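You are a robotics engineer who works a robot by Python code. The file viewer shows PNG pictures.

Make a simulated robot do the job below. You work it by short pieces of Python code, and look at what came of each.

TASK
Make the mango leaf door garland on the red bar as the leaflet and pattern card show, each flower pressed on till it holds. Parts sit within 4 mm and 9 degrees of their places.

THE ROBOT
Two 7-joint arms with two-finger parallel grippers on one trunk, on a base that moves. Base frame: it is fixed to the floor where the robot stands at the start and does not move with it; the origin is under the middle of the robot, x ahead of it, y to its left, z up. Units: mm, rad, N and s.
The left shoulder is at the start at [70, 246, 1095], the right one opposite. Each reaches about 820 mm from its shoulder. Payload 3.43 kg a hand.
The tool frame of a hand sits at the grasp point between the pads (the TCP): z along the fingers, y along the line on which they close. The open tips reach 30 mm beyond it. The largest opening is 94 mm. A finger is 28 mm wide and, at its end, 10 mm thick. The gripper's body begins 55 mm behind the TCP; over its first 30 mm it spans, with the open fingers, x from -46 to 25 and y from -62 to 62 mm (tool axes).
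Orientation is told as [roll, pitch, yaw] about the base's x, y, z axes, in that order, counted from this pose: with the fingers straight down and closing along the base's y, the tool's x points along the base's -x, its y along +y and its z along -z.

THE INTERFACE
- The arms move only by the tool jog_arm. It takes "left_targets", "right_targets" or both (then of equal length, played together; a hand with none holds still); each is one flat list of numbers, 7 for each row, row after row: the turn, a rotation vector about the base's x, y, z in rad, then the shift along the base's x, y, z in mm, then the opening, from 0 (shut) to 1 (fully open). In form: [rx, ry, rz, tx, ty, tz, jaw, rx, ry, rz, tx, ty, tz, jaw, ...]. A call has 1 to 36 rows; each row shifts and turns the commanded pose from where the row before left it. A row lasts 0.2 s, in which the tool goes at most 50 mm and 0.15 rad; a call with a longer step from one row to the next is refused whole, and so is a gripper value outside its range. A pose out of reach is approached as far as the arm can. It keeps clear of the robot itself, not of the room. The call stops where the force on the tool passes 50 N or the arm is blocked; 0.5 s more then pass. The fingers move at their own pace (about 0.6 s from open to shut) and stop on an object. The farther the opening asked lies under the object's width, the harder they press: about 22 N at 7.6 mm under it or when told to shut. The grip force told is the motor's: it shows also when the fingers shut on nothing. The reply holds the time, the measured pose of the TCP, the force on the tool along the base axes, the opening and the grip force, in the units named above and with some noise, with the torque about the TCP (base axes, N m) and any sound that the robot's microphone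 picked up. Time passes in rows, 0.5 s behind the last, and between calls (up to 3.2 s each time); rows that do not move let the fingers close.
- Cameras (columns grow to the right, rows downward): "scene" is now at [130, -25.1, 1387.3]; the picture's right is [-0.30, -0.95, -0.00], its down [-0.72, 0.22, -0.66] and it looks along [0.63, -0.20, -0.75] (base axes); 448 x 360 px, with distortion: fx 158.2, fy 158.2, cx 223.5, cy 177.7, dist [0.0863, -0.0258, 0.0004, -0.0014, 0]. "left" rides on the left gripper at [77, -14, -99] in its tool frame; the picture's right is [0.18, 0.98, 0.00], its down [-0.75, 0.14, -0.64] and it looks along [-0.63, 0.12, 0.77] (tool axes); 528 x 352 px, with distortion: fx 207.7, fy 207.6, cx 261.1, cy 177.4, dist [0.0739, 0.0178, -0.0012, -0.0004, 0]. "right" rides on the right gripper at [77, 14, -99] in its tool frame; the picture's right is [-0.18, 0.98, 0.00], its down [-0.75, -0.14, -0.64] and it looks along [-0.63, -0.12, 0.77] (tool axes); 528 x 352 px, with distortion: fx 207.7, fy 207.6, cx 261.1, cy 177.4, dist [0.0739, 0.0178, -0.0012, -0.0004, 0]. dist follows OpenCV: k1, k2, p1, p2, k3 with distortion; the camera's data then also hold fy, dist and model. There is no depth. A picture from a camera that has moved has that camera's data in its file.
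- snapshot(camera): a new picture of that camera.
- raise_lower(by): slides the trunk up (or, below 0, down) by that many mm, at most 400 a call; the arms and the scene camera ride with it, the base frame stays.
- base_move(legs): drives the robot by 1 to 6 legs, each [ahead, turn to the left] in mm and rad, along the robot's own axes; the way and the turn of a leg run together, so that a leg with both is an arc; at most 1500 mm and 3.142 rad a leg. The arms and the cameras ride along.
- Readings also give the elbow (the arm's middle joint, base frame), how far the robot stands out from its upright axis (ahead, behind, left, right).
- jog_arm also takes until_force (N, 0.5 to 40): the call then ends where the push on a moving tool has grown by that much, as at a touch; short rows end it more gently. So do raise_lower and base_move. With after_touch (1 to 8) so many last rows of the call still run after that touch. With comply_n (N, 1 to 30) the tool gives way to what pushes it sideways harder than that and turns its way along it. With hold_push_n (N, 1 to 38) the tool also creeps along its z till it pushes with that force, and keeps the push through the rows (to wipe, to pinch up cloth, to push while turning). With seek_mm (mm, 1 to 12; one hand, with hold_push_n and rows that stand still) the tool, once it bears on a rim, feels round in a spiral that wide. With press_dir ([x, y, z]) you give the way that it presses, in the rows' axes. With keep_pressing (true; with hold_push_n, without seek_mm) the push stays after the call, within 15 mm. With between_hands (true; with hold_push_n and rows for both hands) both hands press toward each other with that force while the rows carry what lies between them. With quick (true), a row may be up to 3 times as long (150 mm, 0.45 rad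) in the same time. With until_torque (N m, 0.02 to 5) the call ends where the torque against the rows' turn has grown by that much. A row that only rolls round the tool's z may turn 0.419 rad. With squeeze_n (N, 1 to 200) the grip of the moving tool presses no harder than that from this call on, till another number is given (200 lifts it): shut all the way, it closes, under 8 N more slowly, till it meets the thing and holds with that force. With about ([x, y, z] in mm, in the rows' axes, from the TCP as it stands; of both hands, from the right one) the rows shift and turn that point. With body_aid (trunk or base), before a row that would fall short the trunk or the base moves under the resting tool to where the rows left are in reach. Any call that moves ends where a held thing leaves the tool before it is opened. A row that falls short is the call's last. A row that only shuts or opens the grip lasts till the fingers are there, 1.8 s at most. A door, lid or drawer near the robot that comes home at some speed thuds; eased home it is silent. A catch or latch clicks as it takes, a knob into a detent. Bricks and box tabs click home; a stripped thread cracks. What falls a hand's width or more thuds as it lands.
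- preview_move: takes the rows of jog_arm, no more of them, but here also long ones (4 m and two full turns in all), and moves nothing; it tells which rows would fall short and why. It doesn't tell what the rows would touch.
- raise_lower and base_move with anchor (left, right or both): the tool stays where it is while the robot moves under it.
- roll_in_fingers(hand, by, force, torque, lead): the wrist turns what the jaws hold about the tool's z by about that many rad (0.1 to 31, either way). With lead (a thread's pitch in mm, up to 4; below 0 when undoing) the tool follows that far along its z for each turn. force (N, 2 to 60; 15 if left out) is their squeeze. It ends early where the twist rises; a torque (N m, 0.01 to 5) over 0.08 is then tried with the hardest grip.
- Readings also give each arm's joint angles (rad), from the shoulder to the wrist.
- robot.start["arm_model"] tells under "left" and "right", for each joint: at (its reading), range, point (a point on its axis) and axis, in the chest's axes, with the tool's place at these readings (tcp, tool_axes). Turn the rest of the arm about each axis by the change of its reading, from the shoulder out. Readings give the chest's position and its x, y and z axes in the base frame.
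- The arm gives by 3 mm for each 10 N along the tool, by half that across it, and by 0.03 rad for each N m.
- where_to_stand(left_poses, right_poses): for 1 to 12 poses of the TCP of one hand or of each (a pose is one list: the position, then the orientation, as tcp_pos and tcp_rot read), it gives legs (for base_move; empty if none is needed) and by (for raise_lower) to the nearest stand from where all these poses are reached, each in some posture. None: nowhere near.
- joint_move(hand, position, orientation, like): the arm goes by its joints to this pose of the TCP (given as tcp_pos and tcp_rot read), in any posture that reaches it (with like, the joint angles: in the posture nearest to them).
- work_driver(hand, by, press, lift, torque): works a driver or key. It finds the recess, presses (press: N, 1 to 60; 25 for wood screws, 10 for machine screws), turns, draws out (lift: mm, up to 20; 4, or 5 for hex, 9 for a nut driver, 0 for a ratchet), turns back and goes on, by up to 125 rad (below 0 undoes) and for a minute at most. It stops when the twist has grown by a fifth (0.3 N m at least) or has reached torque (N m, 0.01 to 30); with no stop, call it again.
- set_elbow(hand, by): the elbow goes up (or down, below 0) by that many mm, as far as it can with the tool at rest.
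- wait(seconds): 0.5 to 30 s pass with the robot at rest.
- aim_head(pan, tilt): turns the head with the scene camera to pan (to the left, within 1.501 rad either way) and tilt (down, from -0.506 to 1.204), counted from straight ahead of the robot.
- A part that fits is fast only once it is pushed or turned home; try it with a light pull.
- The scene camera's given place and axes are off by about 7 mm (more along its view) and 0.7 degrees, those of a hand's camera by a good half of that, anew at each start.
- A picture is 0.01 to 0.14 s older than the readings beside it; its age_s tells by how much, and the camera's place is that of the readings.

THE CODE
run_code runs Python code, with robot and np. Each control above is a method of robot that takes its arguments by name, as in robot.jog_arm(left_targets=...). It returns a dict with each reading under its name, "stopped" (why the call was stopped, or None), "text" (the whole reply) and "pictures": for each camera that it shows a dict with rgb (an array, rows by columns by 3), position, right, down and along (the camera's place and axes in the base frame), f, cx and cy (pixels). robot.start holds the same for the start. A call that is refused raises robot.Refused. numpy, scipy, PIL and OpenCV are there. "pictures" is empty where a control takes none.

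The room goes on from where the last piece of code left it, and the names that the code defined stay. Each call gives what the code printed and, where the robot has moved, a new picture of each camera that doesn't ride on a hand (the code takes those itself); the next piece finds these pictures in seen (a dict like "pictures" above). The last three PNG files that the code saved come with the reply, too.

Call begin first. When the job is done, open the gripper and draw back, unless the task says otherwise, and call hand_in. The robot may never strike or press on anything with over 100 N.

Request:
begin()

```text
The code runs in /workdir/runs/start0.
time: 0.0
left_tcp_pos: [585.9, 17.0, 1115.6]
left_tcp_rot: [0.001, 0.0, 0.0]
left_force: [-0.2, 0.2, 0.2]
left_moment: [0.03, 0.0, -0.01]
left_grip_width: 93.9
left_grip_force: 0.1
left_joint angles: [2.34, -0.225, 0.48, 0.744, 0.435, -1.939, 1.117]
left_elbow: [288.8, 169.1, 1269.6]
right_tcp_pos: [414.5, -441.1, 1039.6]
right_tcp_rot: [-0.001, 0.0, 0.001]
right_force: [-0.5, 0.1, 0.2]
right_moment: [0.01, 0.0, 0.0]
right_grip_width: 94.1
right_grip_force: 0.1
right_joint angles: [2.915, 0.042, -0.546, 1.88, 0.435, -1.23, -0.25]
right_elbow: [159.7, -274.0, 1370.6]
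trunk travel left (down, up): [-675.0, 165.0]
robot x, y, heading: [0.1, 1.5, -0.003]
stands out: [645.0, 272.0, 311.0, 503.0]
chest position: [-0.6, -0.6, 1094.7]
chest axes: [[1.0, 0.0, -0.0001], [0.0, 1.0, 0.0001], [0.0001, -0.0001, 1.0]]
head pan, tilt: [-0.302, 0.85]
at 0 s; pictures: scene
```

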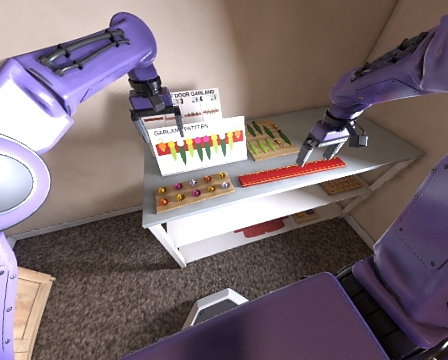

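```python
from PIL import Image
import cv2, json
print(robot.start.keys())
def save(p,name,scale=2):
    im=Image.fromarray(p['rgb']); im=im.resize((im.width*scale,im.height*scale),Image.LANCZOS); im.save(name)
P={}
for c in ['scene','left','right']:
    r=robot.snapshot(camera=c); P[c]=r['pictures'][c]; save(P[c],c+'.png',3 if c=='scene' else 2)
    print({k:v for k,v in P[c].items() if k!='rgb'})
print(r['text'])
print(robot.start['arm_model'])
```

```text
dict_keys(['stopped', 'text', 'time', 'left_tcp_pos', 'left_tcp_rot', 'left_force', 'left_moment', 'left_grip_width', 'left_grip_force', 'left_joint angles', 'left_elbow', 'right_tcp_pos', 'right_tcp_rot', 'right_force', 'right_moment', 'right_grip_width', 'right_grip_force', 'right_joint angles', 'right_elbow', 'trunk travel left (down, up)', 'robot x, y, heading', 'stands out', 'chest position', 'chest axes', 'head pan, tilt', 'pictures', 'arm_model'])
{'position': array([ 130. ,  -25.1, 1387.3]), 'right': array([-2.981e-01, -9.545e-01, -1.000e-04]), 'down': array([-0.7169,  0.224 , -0.6602]), 'along': array([ 0.6302, -0.1968, -0.7511]), 'f': 158.2, 'cx': 223.5, 'cy': 177.7, 'fy': 158.2, 'dist': array([ 0.0863, -0.0258,  0.0004, -0.0014,  0.    ]), 'model': 'radial', 'age_s': 0.023}
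{'position': array([ 508.4,    2.4, 1215.7]), 'right': array([-1.843e-01,  9.829e-01,  3.000e-04]), 'down': array([0.7541, 0.1412, 0.6414]), 'along': array([ 0.6303,  0.1185, -0.7672]), 'f': 207.7, 'cx': 261.1, 'cy': 177.4, 'fy': 207.6, 'dist': array([ 0.0739,  0.0178, -0.0012, -0.0004,  0.    ]), 'model': 'radial', 'age_s': 0.033}
{'position': array([ 337.9, -424.9, 1137.4]), 'right': array([ 0.1837,  0.983 , -0.    ]), 'down': array([ 0.7533, -0.1408,  0.6425]), 'along': array([ 0.6316, -0.1181, -0.7662]), 'f': 207.7, 'cx': 261.1, 'cy': 177.4, 'fy': 207.6, 'dist': array([ 0.0739,  0.0178, -0.0012, -0.0004,  0.    ]), 'model': 'radial', 'age_s': 0.031}
taken
{'left': {'at': [2.33996, -0.22515, 0.47927, 0.74299, 0.43494, -1.93836, 1.11736], 'range': [[-1.15192, 2.96706], [-0.40143, 2.56563], [-2.56563, 2.56563], [0.03491, 2.51327], [-2.86234, 2.86234], [-2.86234, 2.86234], [-3.00197, 3.00197]], 'point': [[69.8, 177.2, 0.1], [69.8, 246.4, 0.0], [130.7, 227.1, 58.9], [288.7, 168.5, 175.3], [385.4, 123.7, 206.5], [586.3, 17.1, 211.0], [586.3, 17.1, 156.0]], 'axis': [[0.0, -1.0, 0.0001], [-0.6956, 0.0001, 0.7184], [-0.7003, 0.2232, -0.6781], [0.4631, 0.8649, -0.1936], [-0.8833, 0.4685, -0.0196], [-0.7785, -0.3792, 0.5], [-0.0002, 0.0002, 1.0]], 'slides': [False, False, False, False, False, False, False], 'tcp': [586.4, 17.1, 21.0], 'tool_axes': [[-1.0, 0.0, -0.0002], [0.0, 1.0, -0.0002], [0.0002, -0.0002, -1.0]]}, 'right': {'at': [2.914, 0.04224, -0.54646, 1.8792, 0.43511, -1.23116, -0.25028], 'range': [[-1.15192, 2.96706], [-0.40143, 2.56563], [-2.56563, 2.56563], [0.03491, 2.51327], [-2.86234, 2.86234], [-2.86234, 2.86234], [-3.00197, 3.00197]], 'point': [[69.8, -176.9, 0.1], [69.8, -246.1, 0.1], [89.4, -249.8, 84.7], [159.6, -273.7, 275.6], [250.5, -331.1, 247.8], [414.2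, -440.8, 134.2], [414.3, -440.8, 79.2]], 'axis': [[0.0, -1.0, 0.0001], [0.9742, 0.0, -0.2255], [0.2253, -0.042, 0.9734], [0.5145, 0.8536, -0.0822], [0.72, -0.4821, -0.4992], [-0.2139, -0.8392, -0.5], [0.0007, -0.0004, -1.0]], 'slides': [False, False, False, False, False, False, False], 'tcp': [414.4, -440.9, -55.8], 'tool_axes': [[-1.0, -0.0003, -0.0007], [-0.0003, 1.0, -0.0004], [0.0007, -0.0004, -1.0]]}}
at 0 s; pictures: scene.png, left.png, right.png
```

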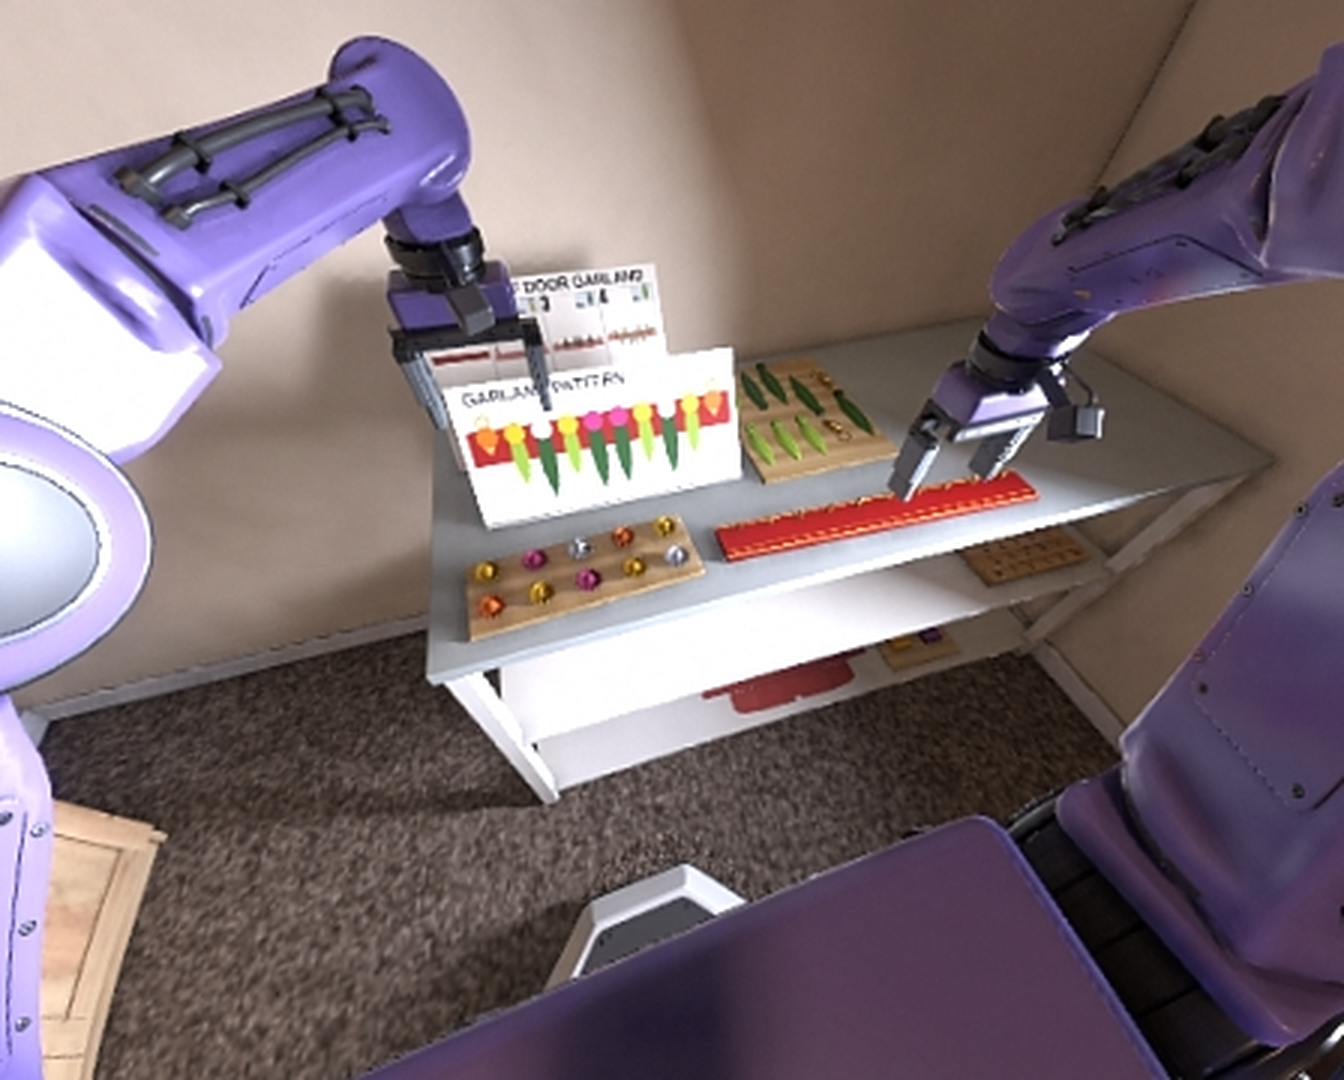

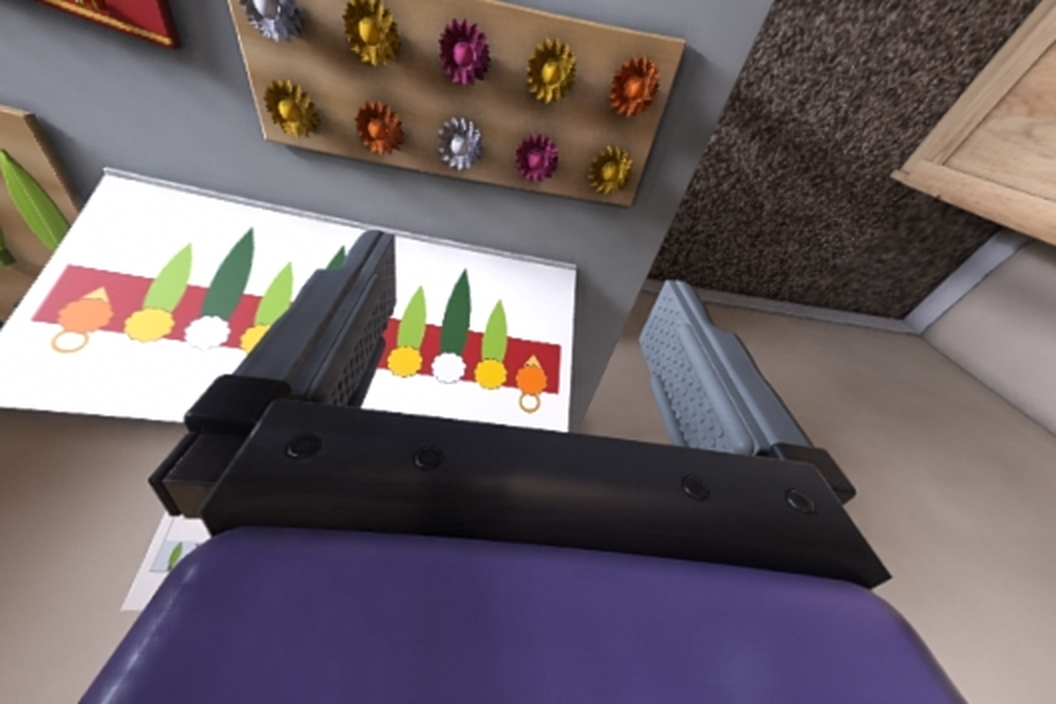

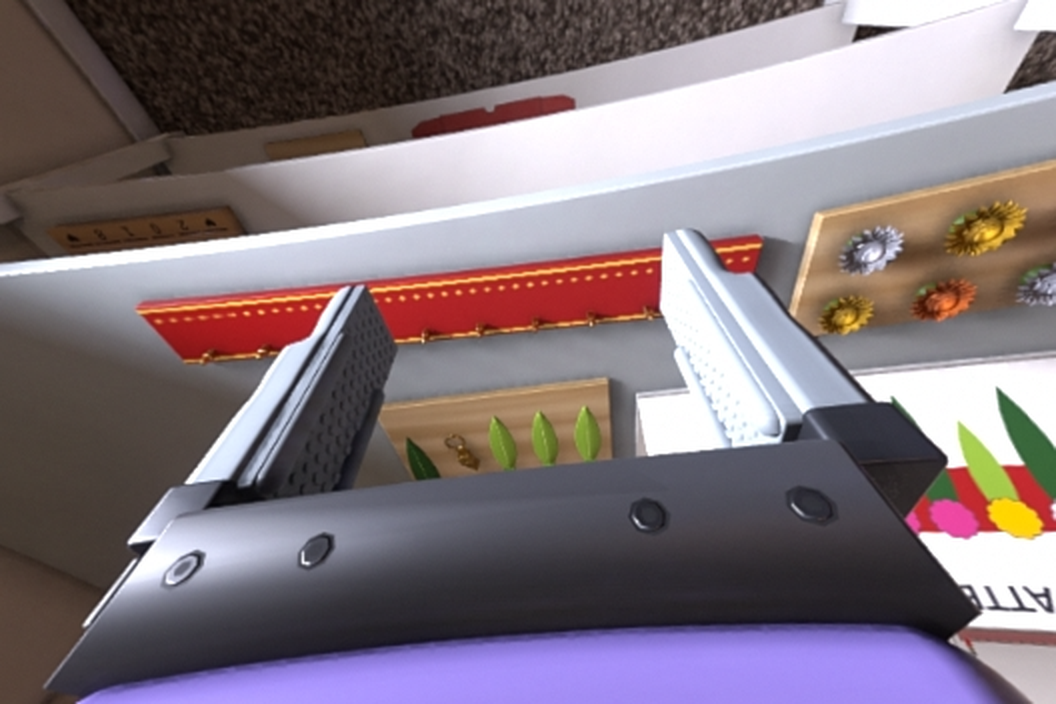

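```python
from scipy.spatial.transform import Rotation as Rot
R0=np.diag([-1.,1,-1])
def rpy2R(rpy): return Rot.from_euler('xyz',rpy).as_matrix()@R0
def R2rpy(R): return Rot.from_matrix(R@R0.T).as_euler('xyz')
def Kd(p): return np.array([[p['f'],0,p['cx']],[0,p['fy'],p['cy']],[0,0,1.]]), np.array(p['dist'],float)
def camR(p):
    M=np.array([p['right'],p['down'],p['along']]).T
    u,s,vt=np.linalg.svd(M); return u@vt
def ray(p,uv):
    K,d=Kd(p)
    x=cv2.undistortPointsIter(np.array(uv,float).reshape(-1,1,2),K,d,None,None,(cv2.TERM_CRITERIA_COUNT|cv2.TERM_CRITERIA_EPS,100,1e-9)).reshape(-1,2)
    v=np.c_[x,np.ones(len(x))]@camR(p).T
    v/=np.linalg.norm(v,axis=1)[:,None]
    return v if np.ndim(uv)>1 else v[0]
def proj(p,X):
    K,d=Kd(p); X=np.array(X,float)
    Xc=(X.reshape(-1,3)-p['position'])@camR(p)
    x=Xc[:,0]/Xc[:,2]; y=Xc[:,1]/Xc[:,2]; r2=x*x+y*y
    k=1+d[0]*r2+d[1]*r2*r2
    xd=x*k+2*d[2]*x*y+d[3]*(r2+2*x*x); yd=y*k+d[2]*(r2+2*y*y)+2*d[3]*x*y
    o=np.c_[K[0,0]*xd+K[0,2],K[1,1]*yd+K[1,2]]
    return o if X.ndim>1 else o[0]
def onz(p,uv,z):
    v=ray(p,uv); t=(z-p['position'][2])/v[...,2]
    return p['position']+v*np.expand_dims(t,-1)
def tri(obs):
    A=np.zeros((3,3));b=np.zeros(3)
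    for p,uv in obs:
        v=ray(p,uv);M=np.eye(3)-np.outer(v,v);A+=M;b+=M@p['position']
    X=np.linalg.solve(A,b)
    return X,[round(float(np.linalg.norm(proj(p,X)-uv)),2) for p,uv in obs]
def un(uv,s): return (np.array(uv,float)+0.5)/s-0.5
np.set_printoptions(precision=2,suppress=True,linewidth=160)
for a,b in [((491,605),(635,85)),((541,592),(552,70)),((588,579),(463,52)),((634,566),(370,32)),((486,572),(610,168)),((666,525),(291,108)),((486,528),(577,265)),((742,476),(104,170)),((472,641),(686,38)),((726,562),(178,45))]:
    print(tri([(P['scene'],un(a,3)),(P['left'],un(b,2))]))
print('right')
for a,b in [((726,562),(762,236)),((1041,497),(137,304)),((676,555),(871,250)),((666,525),(846,313)),((765,482),(609,378)),((742,476),(636,393))]:
    print(tri([(P['scene'],un(a,3)),(P['right'],un(b,2))]))
```

```text
(array([544.54,  98.57, 834.03]), [0.73, 1.78])
(array([546.46,  33.57, 833.4 ]), [0.42, 1.11])
(array([548.49, -32.32, 834.2 ]), [0.36, 1.05])
(array([551.79, -98.83, 833.09]), [0.1, 0.32])
(array([602.43, 100.32, 835.32]), [1.06, 2.42])
(array([ 611.11, -163.4 ,  835.97]), [0.77, 2.6])
(array([699.89,  98.85, 825.31]), [0.78, 1.63])
(array([ 706.1 , -335.86,  809.53]), [0.79, 3.05])
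(array([514.39, 131.88, 806.68]), [0.64, 1.54])
(array([ 610.27, -285.69,  714.08]), [2.05, 6.94])
right
(array([ 541.39, -247.4 ,  787.06]), [1.67, 4.55])
(array([ 457.45, -702.59,  884.54]), [2.63, 9.63])
(array([ 562.94, -170.52,  806.43]), [1.83, 5.13])
(array([ 624.52, -172.45,  809.78]), [1.82, 4.81])
(array([ 698.01, -386.33,  780.46]), [1.7, 3.98])
(array([ 732.55, -354.83,  775.85]), [1.46, 3.36])
at 0 s; pictures: none, as the robot has not moved
```

```python
print(tri([(P['scene'],un((655,263),3)),(P['left'],un((122,609),2))]))
print(tri([(P['scene'],un((441,384),3)),(P['left'],un((568,432),2))]))
for uv in [(429,679),(1275,462),(437,432),(1060,315),(726,562),(1041,497),(715,527),(1012,470),(765,482),(897,455),(808,359),(472,641),(705,575),(678,512),(467,564)]:
    print(uv,onz(P['scene'],un(uv,3),800))
r=robot.aim_head(pan=0.5,tilt=0.8); r=robot.snapshot(camera='scene'); save(r['pictures']['scene'],'a.png',2)
r=robot.aim_head(pan=-1.2,tilt=0.8); r=robot.snapshot(camera='scene'); save(r['pictures']['scene'],'b.png',2)
r=robot.aim_head(pan=-0.2,tilt=0.55); r=robot.snapshot(camera='scene'); save(r['pictures']['scene'],'c.png',3); S1=r['pictures']['scene']
```

```text
(array([1016.35, -273.67, 1052.36]), [1.86, 6.3])
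(array([ 661.48,   63.97, 1088.72]), [4.08, 12.3])
(429, 679) [480.61 188.16 800.  ]
(1275, 462) [  466.96 -1247.98   800.  ]
(437, 432) [1017.34  182.82  800.  ]
(1060, 315) [ 1038.72 -1351.34   800.  ]
(726, 562) [ 541.86 -243.05  800.  ]
(1041, 497) [ 515.71 -803.86  800.  ]
(715, 527) [ 616.18 -252.96  800.  ]
(1012, 470) [ 586.69 -810.09  800.  ]
(765, 482) [ 692.39 -378.67  800.  ]
(897, 455) [ 685.7  -645.49  800.  ]
(808, 359) [1055.86 -655.19  800.  ]
(472, 641) [519.4  136.11 800.  ]
(705, 575) [ 527.95 -203.06  800.  ]
(678, 512) [ 667.69 -204.69  800.  ]
(467, 564) [658.13 139.24 800.  ]
at 5 s; pictures: scene, a.png, b.png, c.png
```

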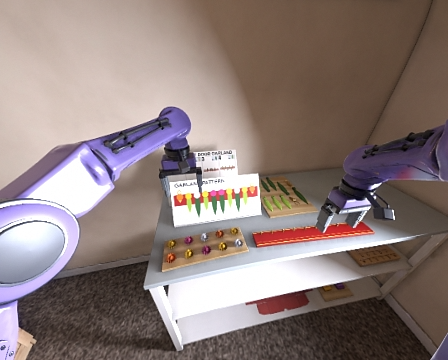

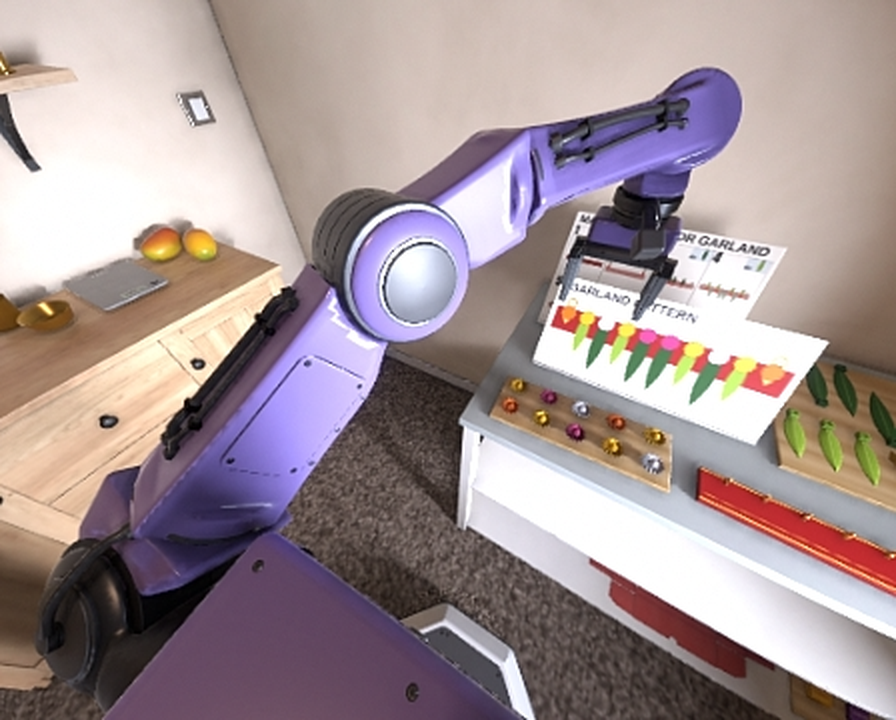

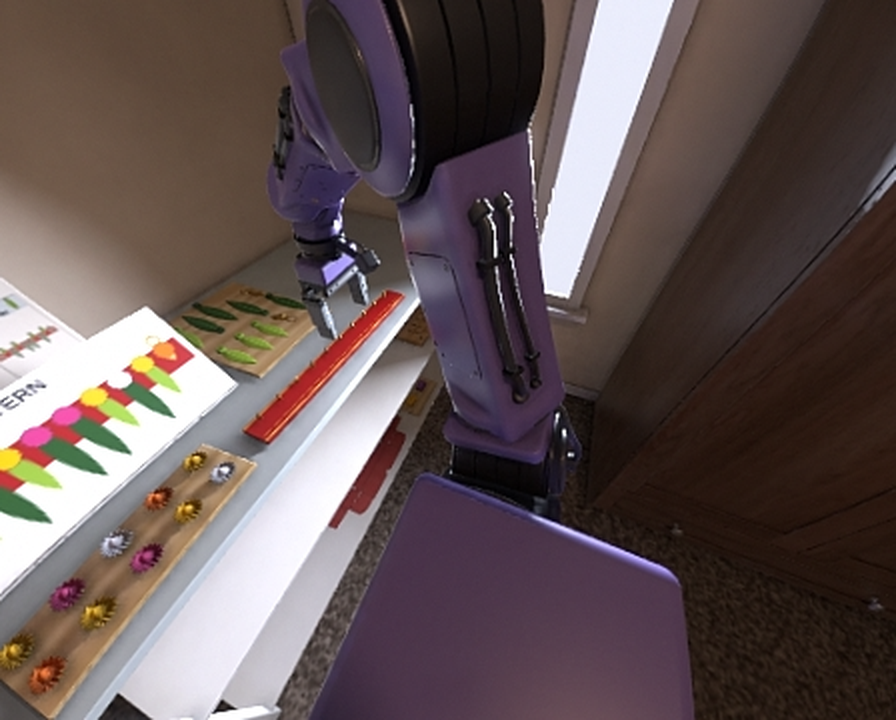

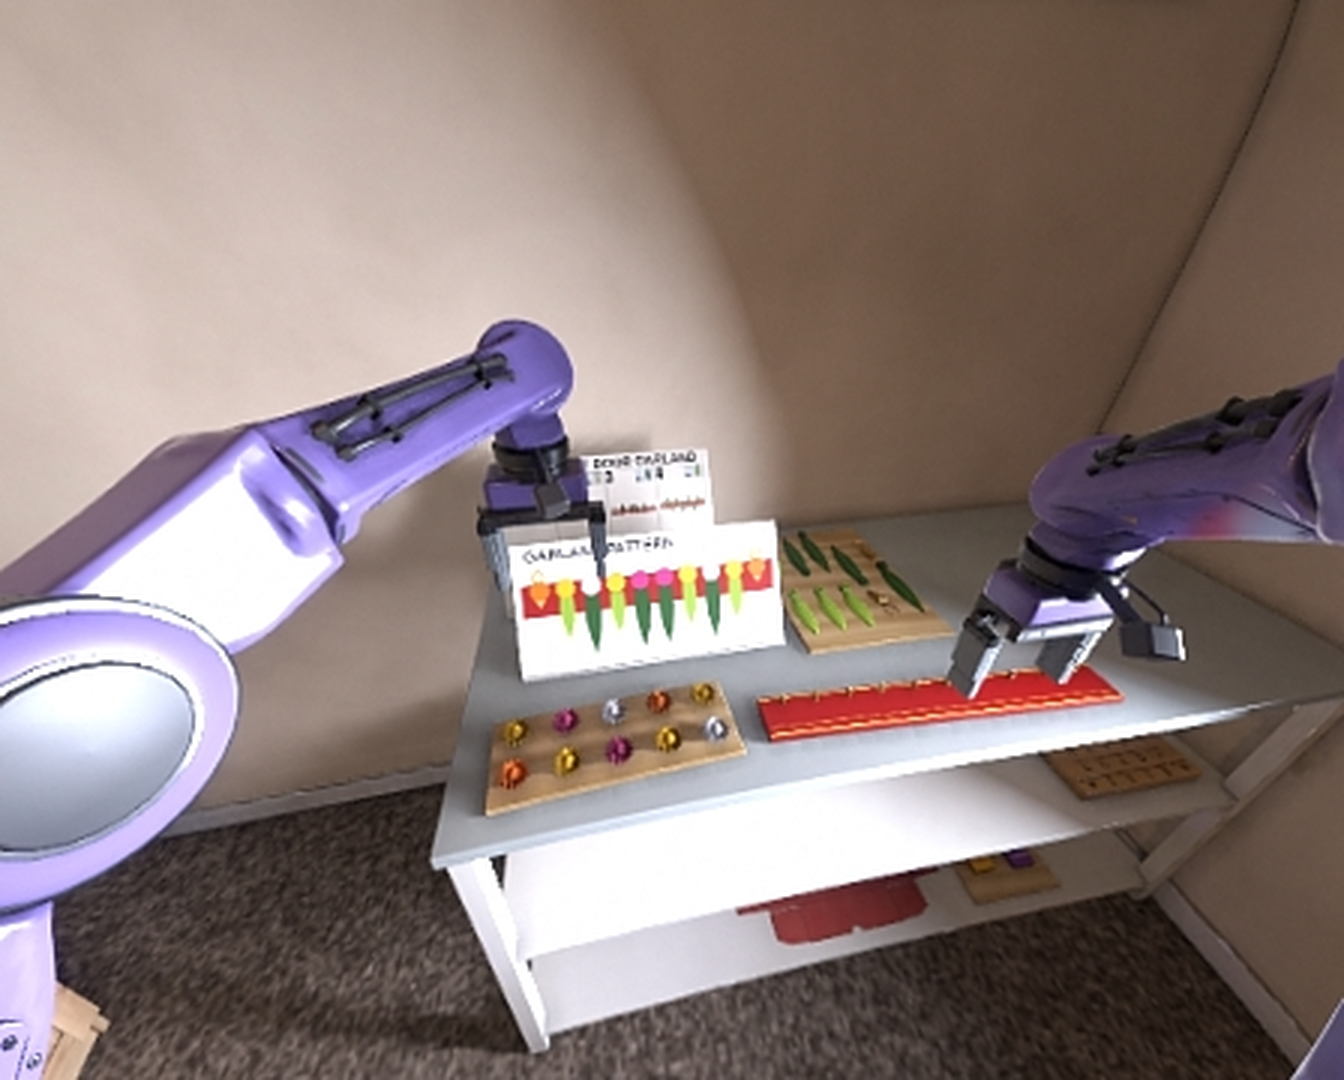

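```python
ST={'r':r}
def upd(r):
    if 'left_tcp_pos' in r: ST['r']=r
    return r
def pose(h):
    r=ST['r']; return np.array(r[h+'_tcp_pos'],float), rpy2R(r[h+'_tcp_rot'])
JAW={'left':1.0,'right':1.0}
def mkrows(h,pos=None,rpy=None,jaw=None,step=35,astep=0.12,still=0,p0=None,Ra=None):
    if p0 is None: p0,Ra=pose(h)
    d=np.zeros(3) if pos is None else np.array(pos,float)-p0
    if rpy is None: rv=np.zeros(3)
    else:
        Rb=rpy2R(rpy) if np.ndim(rpy)==1 else rpy
        rv=Rot.from_matrix(Rb@Ra.T).as_rotvec()
    n=int(max(1,np.ceil(np.linalg.norm(d)/step),np.ceil(np.linalg.norm(rv)/astep)))
    j=JAW[h] if jaw is None else jaw
    return [list(rv/n)+list(d/n)+[j] for i in range(n)]+[[0]*6+[j] for i in range(still)]
def flat(rows): return [float(x) for r_ in rows for x in r_]
def show(h,r=None):
    r=r or ST['r']
    print(h,'pos',np.array(r[h+'_tcp_pos']),'rot',np.round(r[h+'_tcp_rot'],3).tolist(),'F',np.array(r[h+'_force']),'w',r[h+'_grip_width'],'gf',r[h+'_grip_force'],'stop',r.get('stopped'),[l for l in r['text'].split('\n') if any(k in l.lower() for k in ('sound','short','click','hear','thud'))])
def jog(h,rows,quiet=False,**kw):
    r=None
    for i in range(0,len(rows),36):
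        r=upd(robot.jog_arm(**{h+'_targets':flat(rows[i:i+36])},**kw))
        if r['stopped']: break
    JAW[h]=rows[-1][6]
    if not quiet or r['stopped']: show(h)
    return r
def go(h,pos=None,rpy=None,jaw=None,step=35,astep=0.12,still=0,quiet=False,**kw):
    return jog(h,mkrows(h,pos,rpy,jaw,step,astep,still),quiet=quiet,**kw)
def prev(h,pos=None,rpy=None):
    rows=mkrows(h,pos,rpy,step=50,astep=0.15)
    r=robot.preview_move(**{h+'_targets':flat(rows[:36])}); print(r['text']); return r
def snap(c,name=None,scale=2,flip=False):
    p=robot.snapshot(camera=c)['pictures'][c]
    p['tcp']=pose(c) if c!='scene' else None
    if name:
        im=Image.fromarray(p['rgb']); im=im.resize((im.width*scale,im.height*scale),Image.LANCZOS)
        if flip: im=im.rotate(180)
        im.save(name)
    return p
upd(robot.wait(seconds=0.5))
prev('left',[700,-50,1170],[0,-0.6,0])
go('left',[700,-50,1170],[0,-0.6,0])
print(ST['r']['text'])
L1=snap('left','a.png',3,True)
```

```text
left hand would fall short: row 4, 5 (row 4: the arm is stretched; short by 29.0 mm and 0.122 rad; the last pose is in reach with the trunk moved by 100.0 mm; with body_aid the robot looks for a place from which the rows are in reach)
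left pos [ 654.6  -23.5 1149.3] rot [0.002, -0.366, 0.001] F [-0.8  0.4  0.6] w 93.9 gf 0.1 stop None ['left hand out of reach, approached as far as the arm can: row 4 (row 4: the arm is stretched; short by 11.0 mm and 0.035 rad)']
time: 8.9
left_tcp_pos: [654.6, -23.5, 1149.3]
left_tcp_rot: [0.002, -0.366, 0.001]
left_force: [-0.8, 0.4, 0.6]
left_moment: [0.02, -0.01, 0.03]
left_grip_width: 93.9
left_grip_force: 0.1
left_joint angles: [1.953, -0.339, 1.874, 0.209, -1.185, -2.025, 1.215]
left_elbow: [310.4, 125.8, 1199.9]
left hand out of reach, approached as far as the arm can: row 4 (row 4: the arm is stretched; short by 11.0 mm and 0.035 rad)
right_tcp_pos: [414.8, -441.0, 1039.4]
right_tcp_rot: [-0.001, 0.0, 0.001]
right_force: [-0.6, -0.6, -0.6]
right_moment: [-0.02, 0.01, 0.03]
right_grip_width: 94.1
right_grip_force: 0.1
right_joint angles: [2.911, 0.044, -0.546, 1.88, 0.435, -1.229, -0.251]
right_elbow: [161.4, -274.9, 1371.9]
left joints allow a turn about the tool's z of: [4.189, -0.175]
trunk travel left (down, up): [-675.0, 165.0]
robot x, y, heading: [0.1, 1.5, -0.003]
stands out: [679.0, 272.0, 316.0, 503.0]
chest position: [1.2, -1.2, 1096.0]
chest axes: [[1.0, 0.0001, -0.0003], [-0.0001, 1.0, 0.0], [0.0003, 0.0, 1.0]]
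head pan, tilt: [-0.202, 0.548]
at 9 s; pictures: scene, a.png
```

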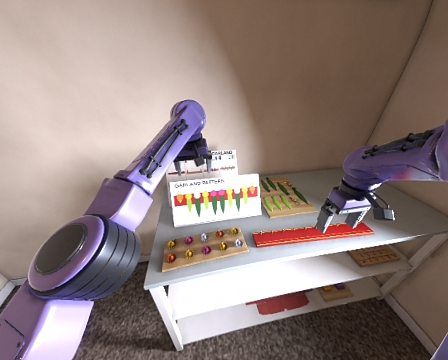

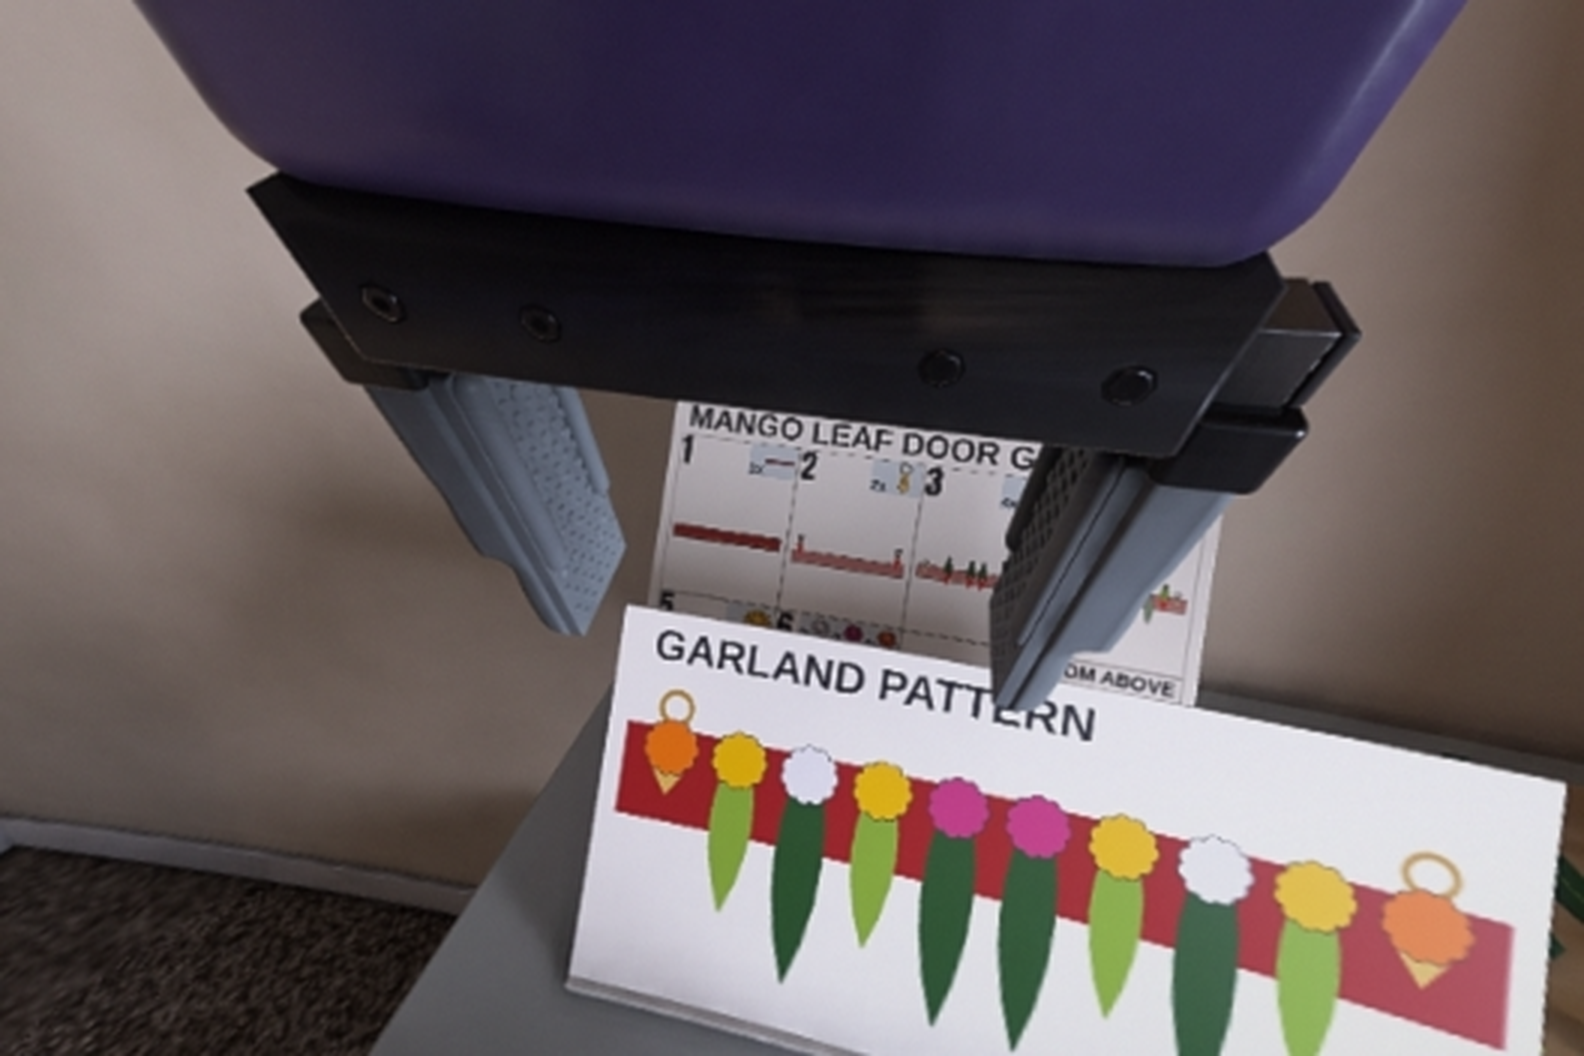

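```python
for z in (0,100,200,300,400):
    print(z,onz(P['scene'],un([(683,865),(590,900),(745,903),(556,802),(1030,650),(1120,760)],3),z).round(0).tolist())
go('left',[520,80,1130],[0,0,0])
print(robot.where_to_stand(left_poses=[[545,100,830,0,0,0],[610,-165,830,0,0,0],[590,-270,830,0,0,0]],right_poses=[[950,-450,820,0,0,0],[900,-630,820,0,0,0],[570,-780,830,0,0,0],[590,-270,830,0,0,0]])['text'])
r=upd(robot.aim_head(pan=-0.6,tilt=1.2)); S2=snap('scene','a.png',2)
r=upd(robot.aim_head(pan=-1.5,tilt=0.9)); S3=snap('scene','b.png',2)
r=upd(robot.aim_head(pan=1.5,tilt=0.9)); S4=snap('scene','c.png',2)
r=upd(robot.aim_head(pan=-0.4,tilt=0.8))
```

```text
0 [[292.0, -105.0, 0.0], [297.0, 115.0, 0.0], [187.0, -217.0, 0.0], [513.0, 164.0, 0.0], [505.0, -1309.0, 0.0], [185.0, -1282.0, 0.0]]
100 [[281.0, -99.0, 100.0], [285.0, 105.0, 100.0], [183.0, -203.0, 100.0], [485.0, 150.0, 100.0], [478.0, -1216.0, 100.0], [181.0, -1192.0, 100.0]]
200 [[269.0, -93.0, 200.0], [273.0, 95.0, 200.0], [178.0, -190.0, 200.0], [458.0, 136.0, 200.0], [451.0, -1124.0, 200.0], [177.0, -1101.0, 200.0]]
300 [[257.0, -88.0, 300.0], [261.0, 85.0, 300.0], [174.0, -176.0, 300.0], [430.0, 123.0, 300.0], [424.0, -1031.0, 300.0], [173.0, -1011.0, 300.0]]
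400 [[246.0, -82.0, 400.0], [249.0, 75.0, 400.0], [170.0, -162.0, 400.0], [402.0, 109.0, 400.0], [397.0, -939.0, 400.0], [169.0, -920.0, 400.0]]
left pos [ 518.5   81.8 1131.4] rot [-0.003, 0.002, -0.001] F [ 0.7 -0.5 -0.8] w 93.9 gf 0.0 stop None []
legs: None
by: None
at 19 s; pictures: scene, a.png, b.png, c.png
```

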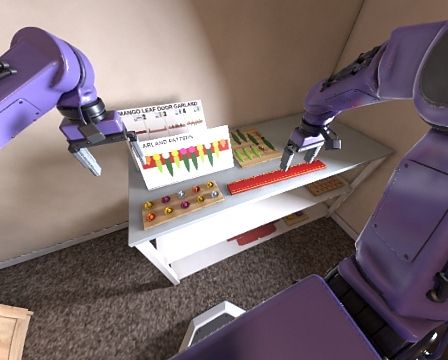

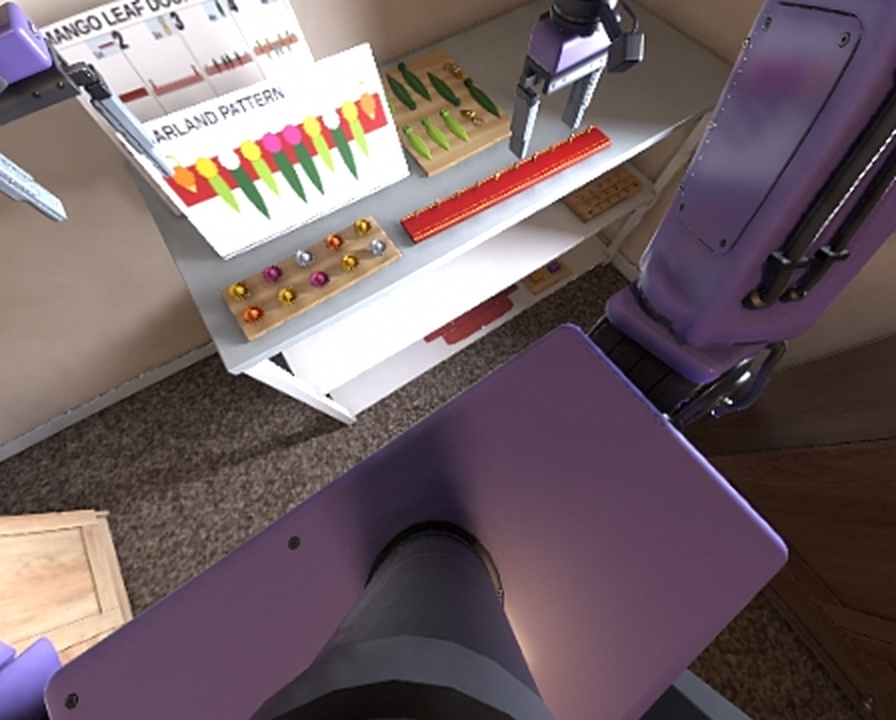

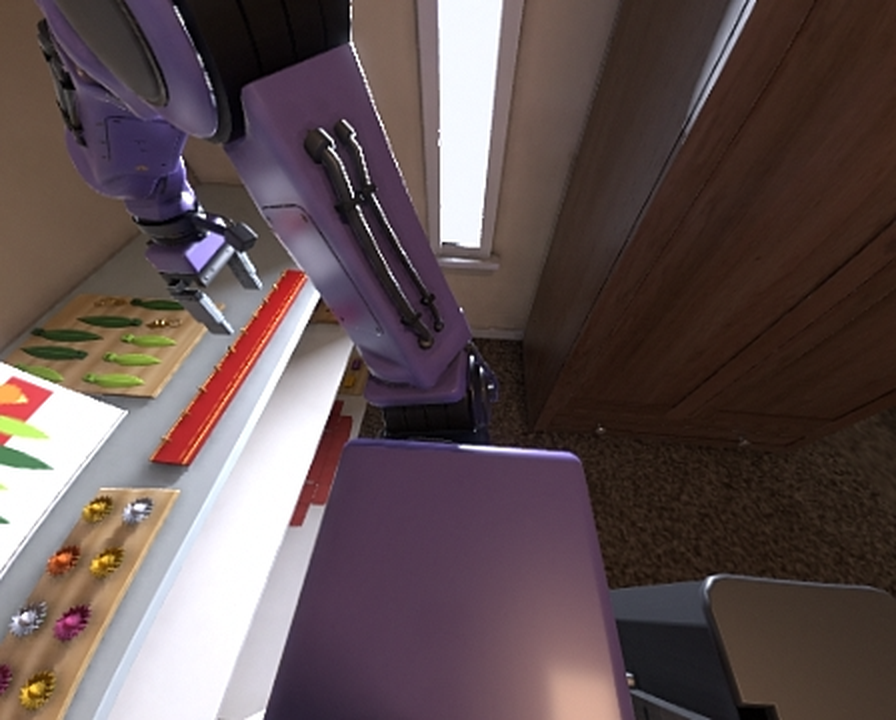

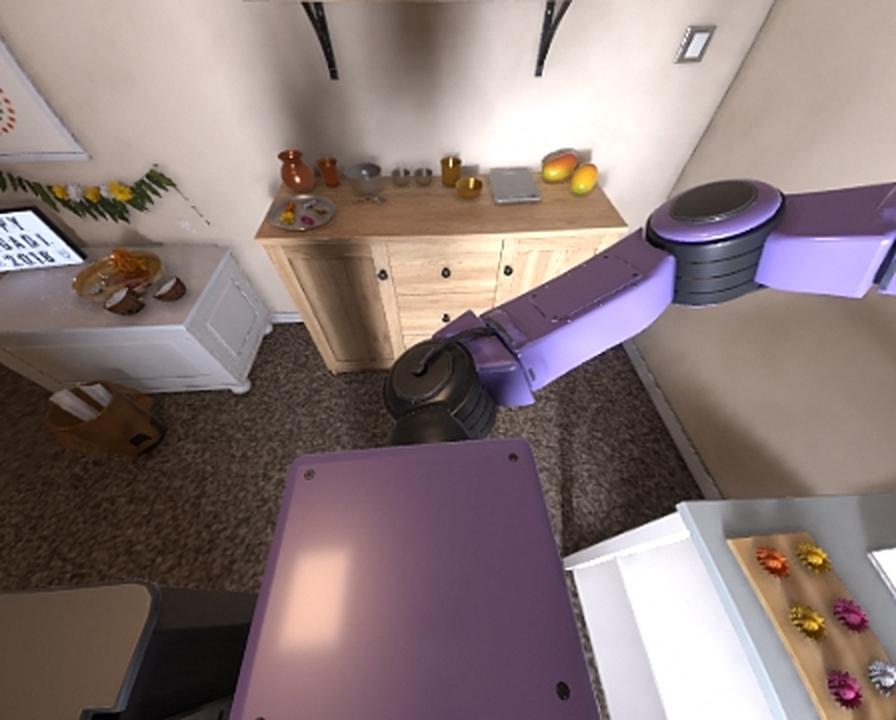

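```python
print(onz(S3,un([(533,432),(525,342),(790,452),(470,338)],2),0).round(0))
print(onz(S4,un([(335,372),(566,570),(625,345),(705,498)],2),0).round(0))
print(onz(S2,un([(352,423),(615,262)],2),0).round(0))
for zt in (800,815):
    print(onz(S3,un([(151,461),(187,465),(283,270),(306,272),(157,397),(222,303),(82,293)],2),zt).round(0))
print(robot.where_to_stand(left_poses=[[545,100,830,0,0,0],[610,-165,830,0,0,0],[590,-270,830,0,0,0],[590,-500,830,0,0,0]],right_poses=[[880,-450,820,0,0,0],[860,-630,820,0,0,0],[570,-780,830,0,0,0],[590,-270,830,0,0,0]])['text'])
print(robot.where_to_stand(right_poses=[[880,-450,820,0,0,0],[860,-630,820,0,0,0],[570,-780,830,0,0,0],[590,-270,830,0,0,0]])['text'])
```

```text
[[ -294.  -752.     0.]
 [ -302. -1307.     0.]
 [-1369.  -757.     0.]
 [   14. -1316.     0.]]
[[-468. 1108.    0.]
 [ 485.  179.    0.]
 [1134. 1180.   -0.]
 [1104.  383.    0.]]
[[  515.   170.     0.]
 [  481. -1327.     0.]]
[[ 598. -265.  800.]
 [ 533. -261.  800.]
 [ 588. -824.  800.]
 [ 521. -821.  800.]
 [ 670. -392.  800.]
 [ 686. -674.  800.]
 [1044. -680.  800.]]
[[ 584. -261.  815.]
 [ 520. -257.  815.]
 [ 574. -805.  815.]
 [ 509. -802.  815.]
 [ 655. -384.  815.]
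 [ 670. -659.  815.]
 [1019. -665.  815.]]
legs: None
by: None
legs: [[0.0, -1.19], [403.9, 0.0], [0.0, 2.238]]
by: 0.0
at 19 s; pictures: scene
```

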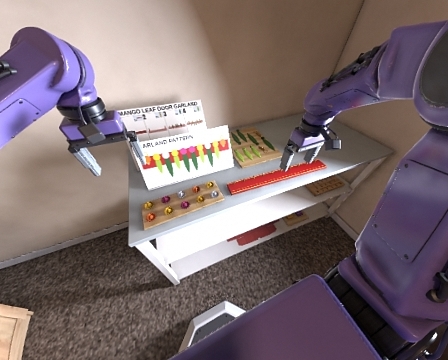

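```python
def unf(uv,s): 
    u=un(uv,s); return np.array([527,351])-u
print('card TR',tri([(S1,un((775,521),3)),(L1,unf((1565,783),3))]))
print('card BL',tri([(S1,un((524,682),3)),(L1,unf((566,989),3)),(P['left'],un((577,265),2))]))
print('card TL',tri([(S2,un((112,139),2)),(L1,unf((626,605),3))]))
r=upd(robot.raise_lower(by=100)); print(r['stopped'])
r=upd(robot.base_move(legs=[[160,0]])); print(r['text'])
S5=snap('scene','a.png',3)
L2=snap('left','b.png',2,True)
```

```text
card TR (array([ 810.22, -338.21,  997.17]), [1.08, 4.6])
card BL (array([709.3 ,  98.19, 813.4 ]), [1.2, 3.67, 1.78])
card TL (array([843.2 , 113.06, 972.73]), [2.95, 3.35])
None
time: 23.1
left_tcp_pos: [678.5, 82.2, 1231.1]
left_tcp_rot: [-0.002, 0.002, -0.001]
left_force: [-0.6, 0.9, 0.3]
left_moment: [0.01, -0.02, 0.01]
left_grip_width: 93.9
left_grip_force: 0.2
left_joint angles: [1.937, 0.398, 1.714, 1.33, -0.321, -2.482, 1.977]
left_elbow: [488.9, 327.8, 1300.8]
right_tcp_pos: [575.0, -440.8, 1139.5]
right_tcp_rot: [-0.001, -0.001, 0.001]
right_force: [-0.1, -0.8, 0.3]
right_moment: [0.03, 0.01, 0.02]
right_grip_width: 94.1
right_grip_force: 0.1
right_joint angles: [2.913, 0.044, -0.546, 1.88, 0.435, -1.23, -0.251]
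right_elbow: [322.8, -274.4, 1471.0]
trunk travel left (down, up): [-775.0, 65.0]
robot x, y, heading: [162.8, 3.5, -0.002]
stands out: [575.0, 272.0, 403.0, 503.0]
chest position: [159.5, -0.8, 1194.3]
chest axes: [[1.0, -0.0004, 0.0011], [0.0004, 1.0, 0.0], [-0.0011, 0.0, 1.0]]
head pan, tilt: [-0.4, 0.801]
at 23 s; pictures: scene, a.png, b.png
```

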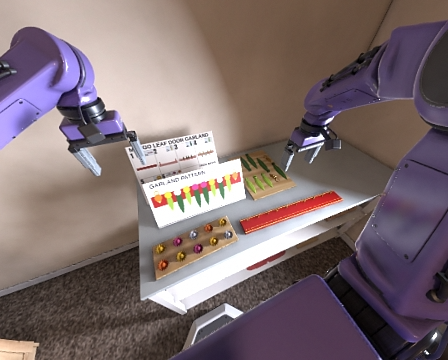

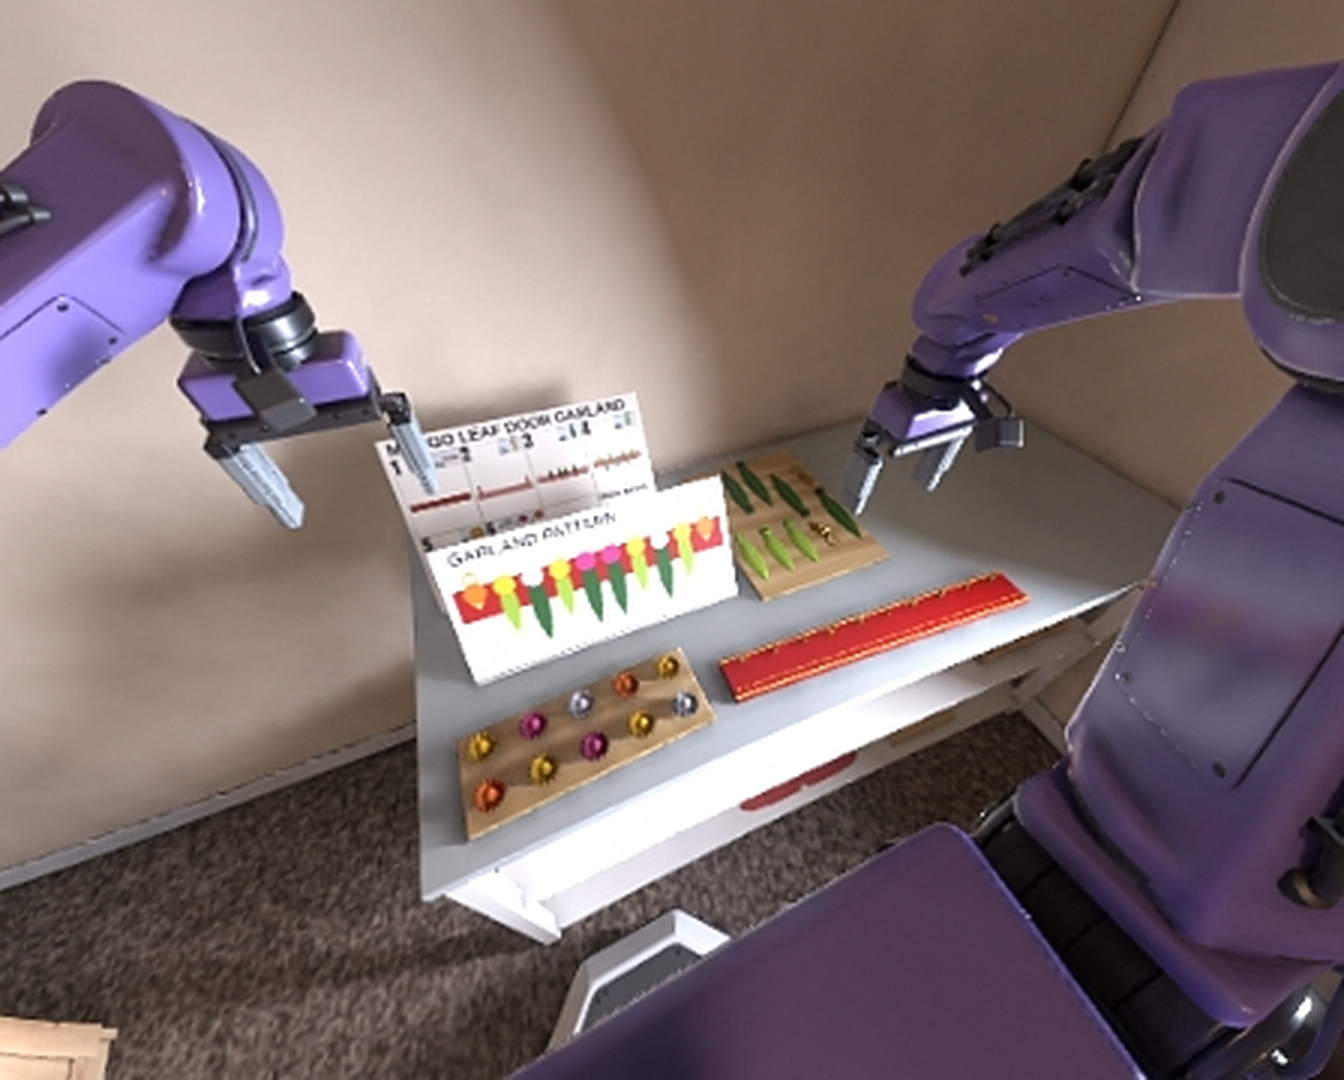

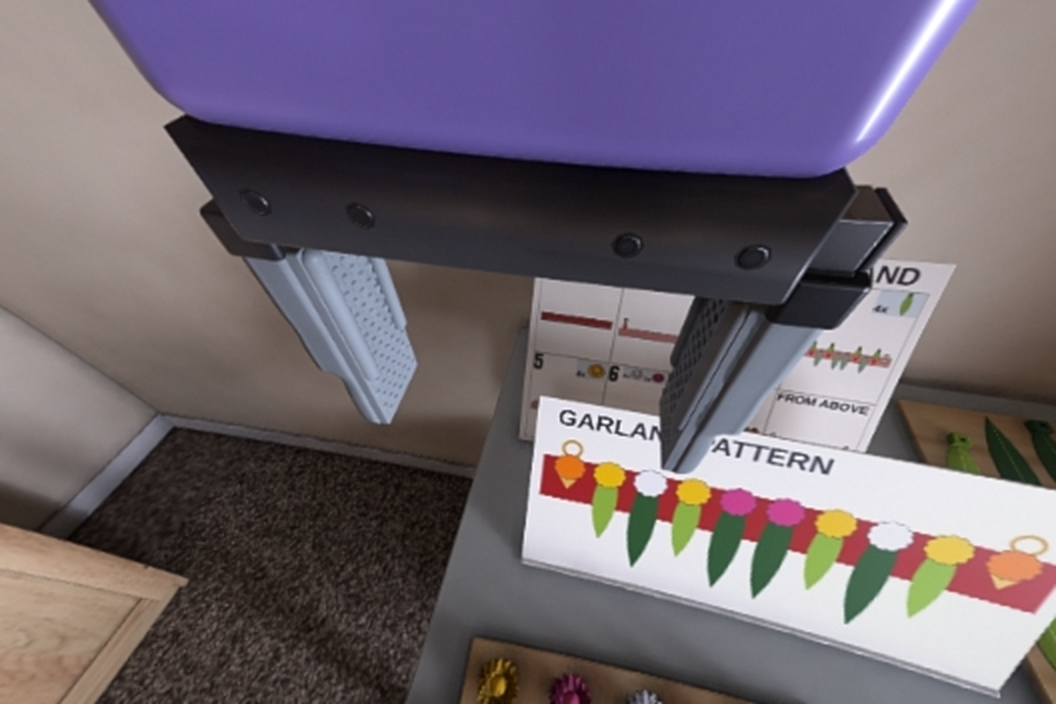

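```python
print('leaf TR',tri([(S5,un((637,391),3)),(L2,unf((956,264),2)),(S1,un((707,449),3))]))
print('card BL',tri([(S5,un((478,685),3)),(L2,unf((522,562),2)),(L1,unf((566,989),3)),(P['left'],un((577,265),2))]))
print('card TL',tri([(L2,unf((540,396),2)),(L1,unf((626,605),3)),(S5,un((424,549),3))]))
print(onz(L2,unf((519,439),2),810))
prev('left',[830,20,1130],[0,-0.3,-0.3])
prev('left',[800,0,1150],[0,-0.25,0])
prev('right',[850,-120,1130],[0,-0.3,0])
```

```text
leaf TR (array([1005.75, -269.21, 1063.56]), [1.67, 7.22, 0.45])
card BL (array([714.92,  99.08, 807.32]), [1.58, 1.05, 2.71, 2.93])
card TL (array([820.55,  99.59, 997.12]), [2.37, 5.36, 3.22])
[861.95 135.09 810.  ]
every row is in reach
every row is in reach
every row is in reach
at 23 s; pictures: scene
```

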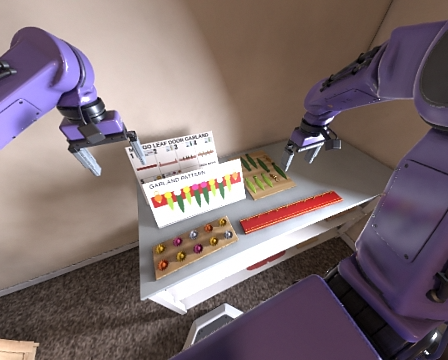

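```python
go('left',[835,30,1130],[0,-0.3,0])
L3=snap('left','a.png',3,True)
prev('left',[870,40,1100],[0,-0.35,0])
```

```text
left pos [ 835.1   31.6 1126.5] rot [0.002, -0.296, 0.004] F [ 0.8  0.5 -0.1] w 93.9 gf 0.1 stop None []
every row is in reach
at 25 s; pictures: scene, a.png
```

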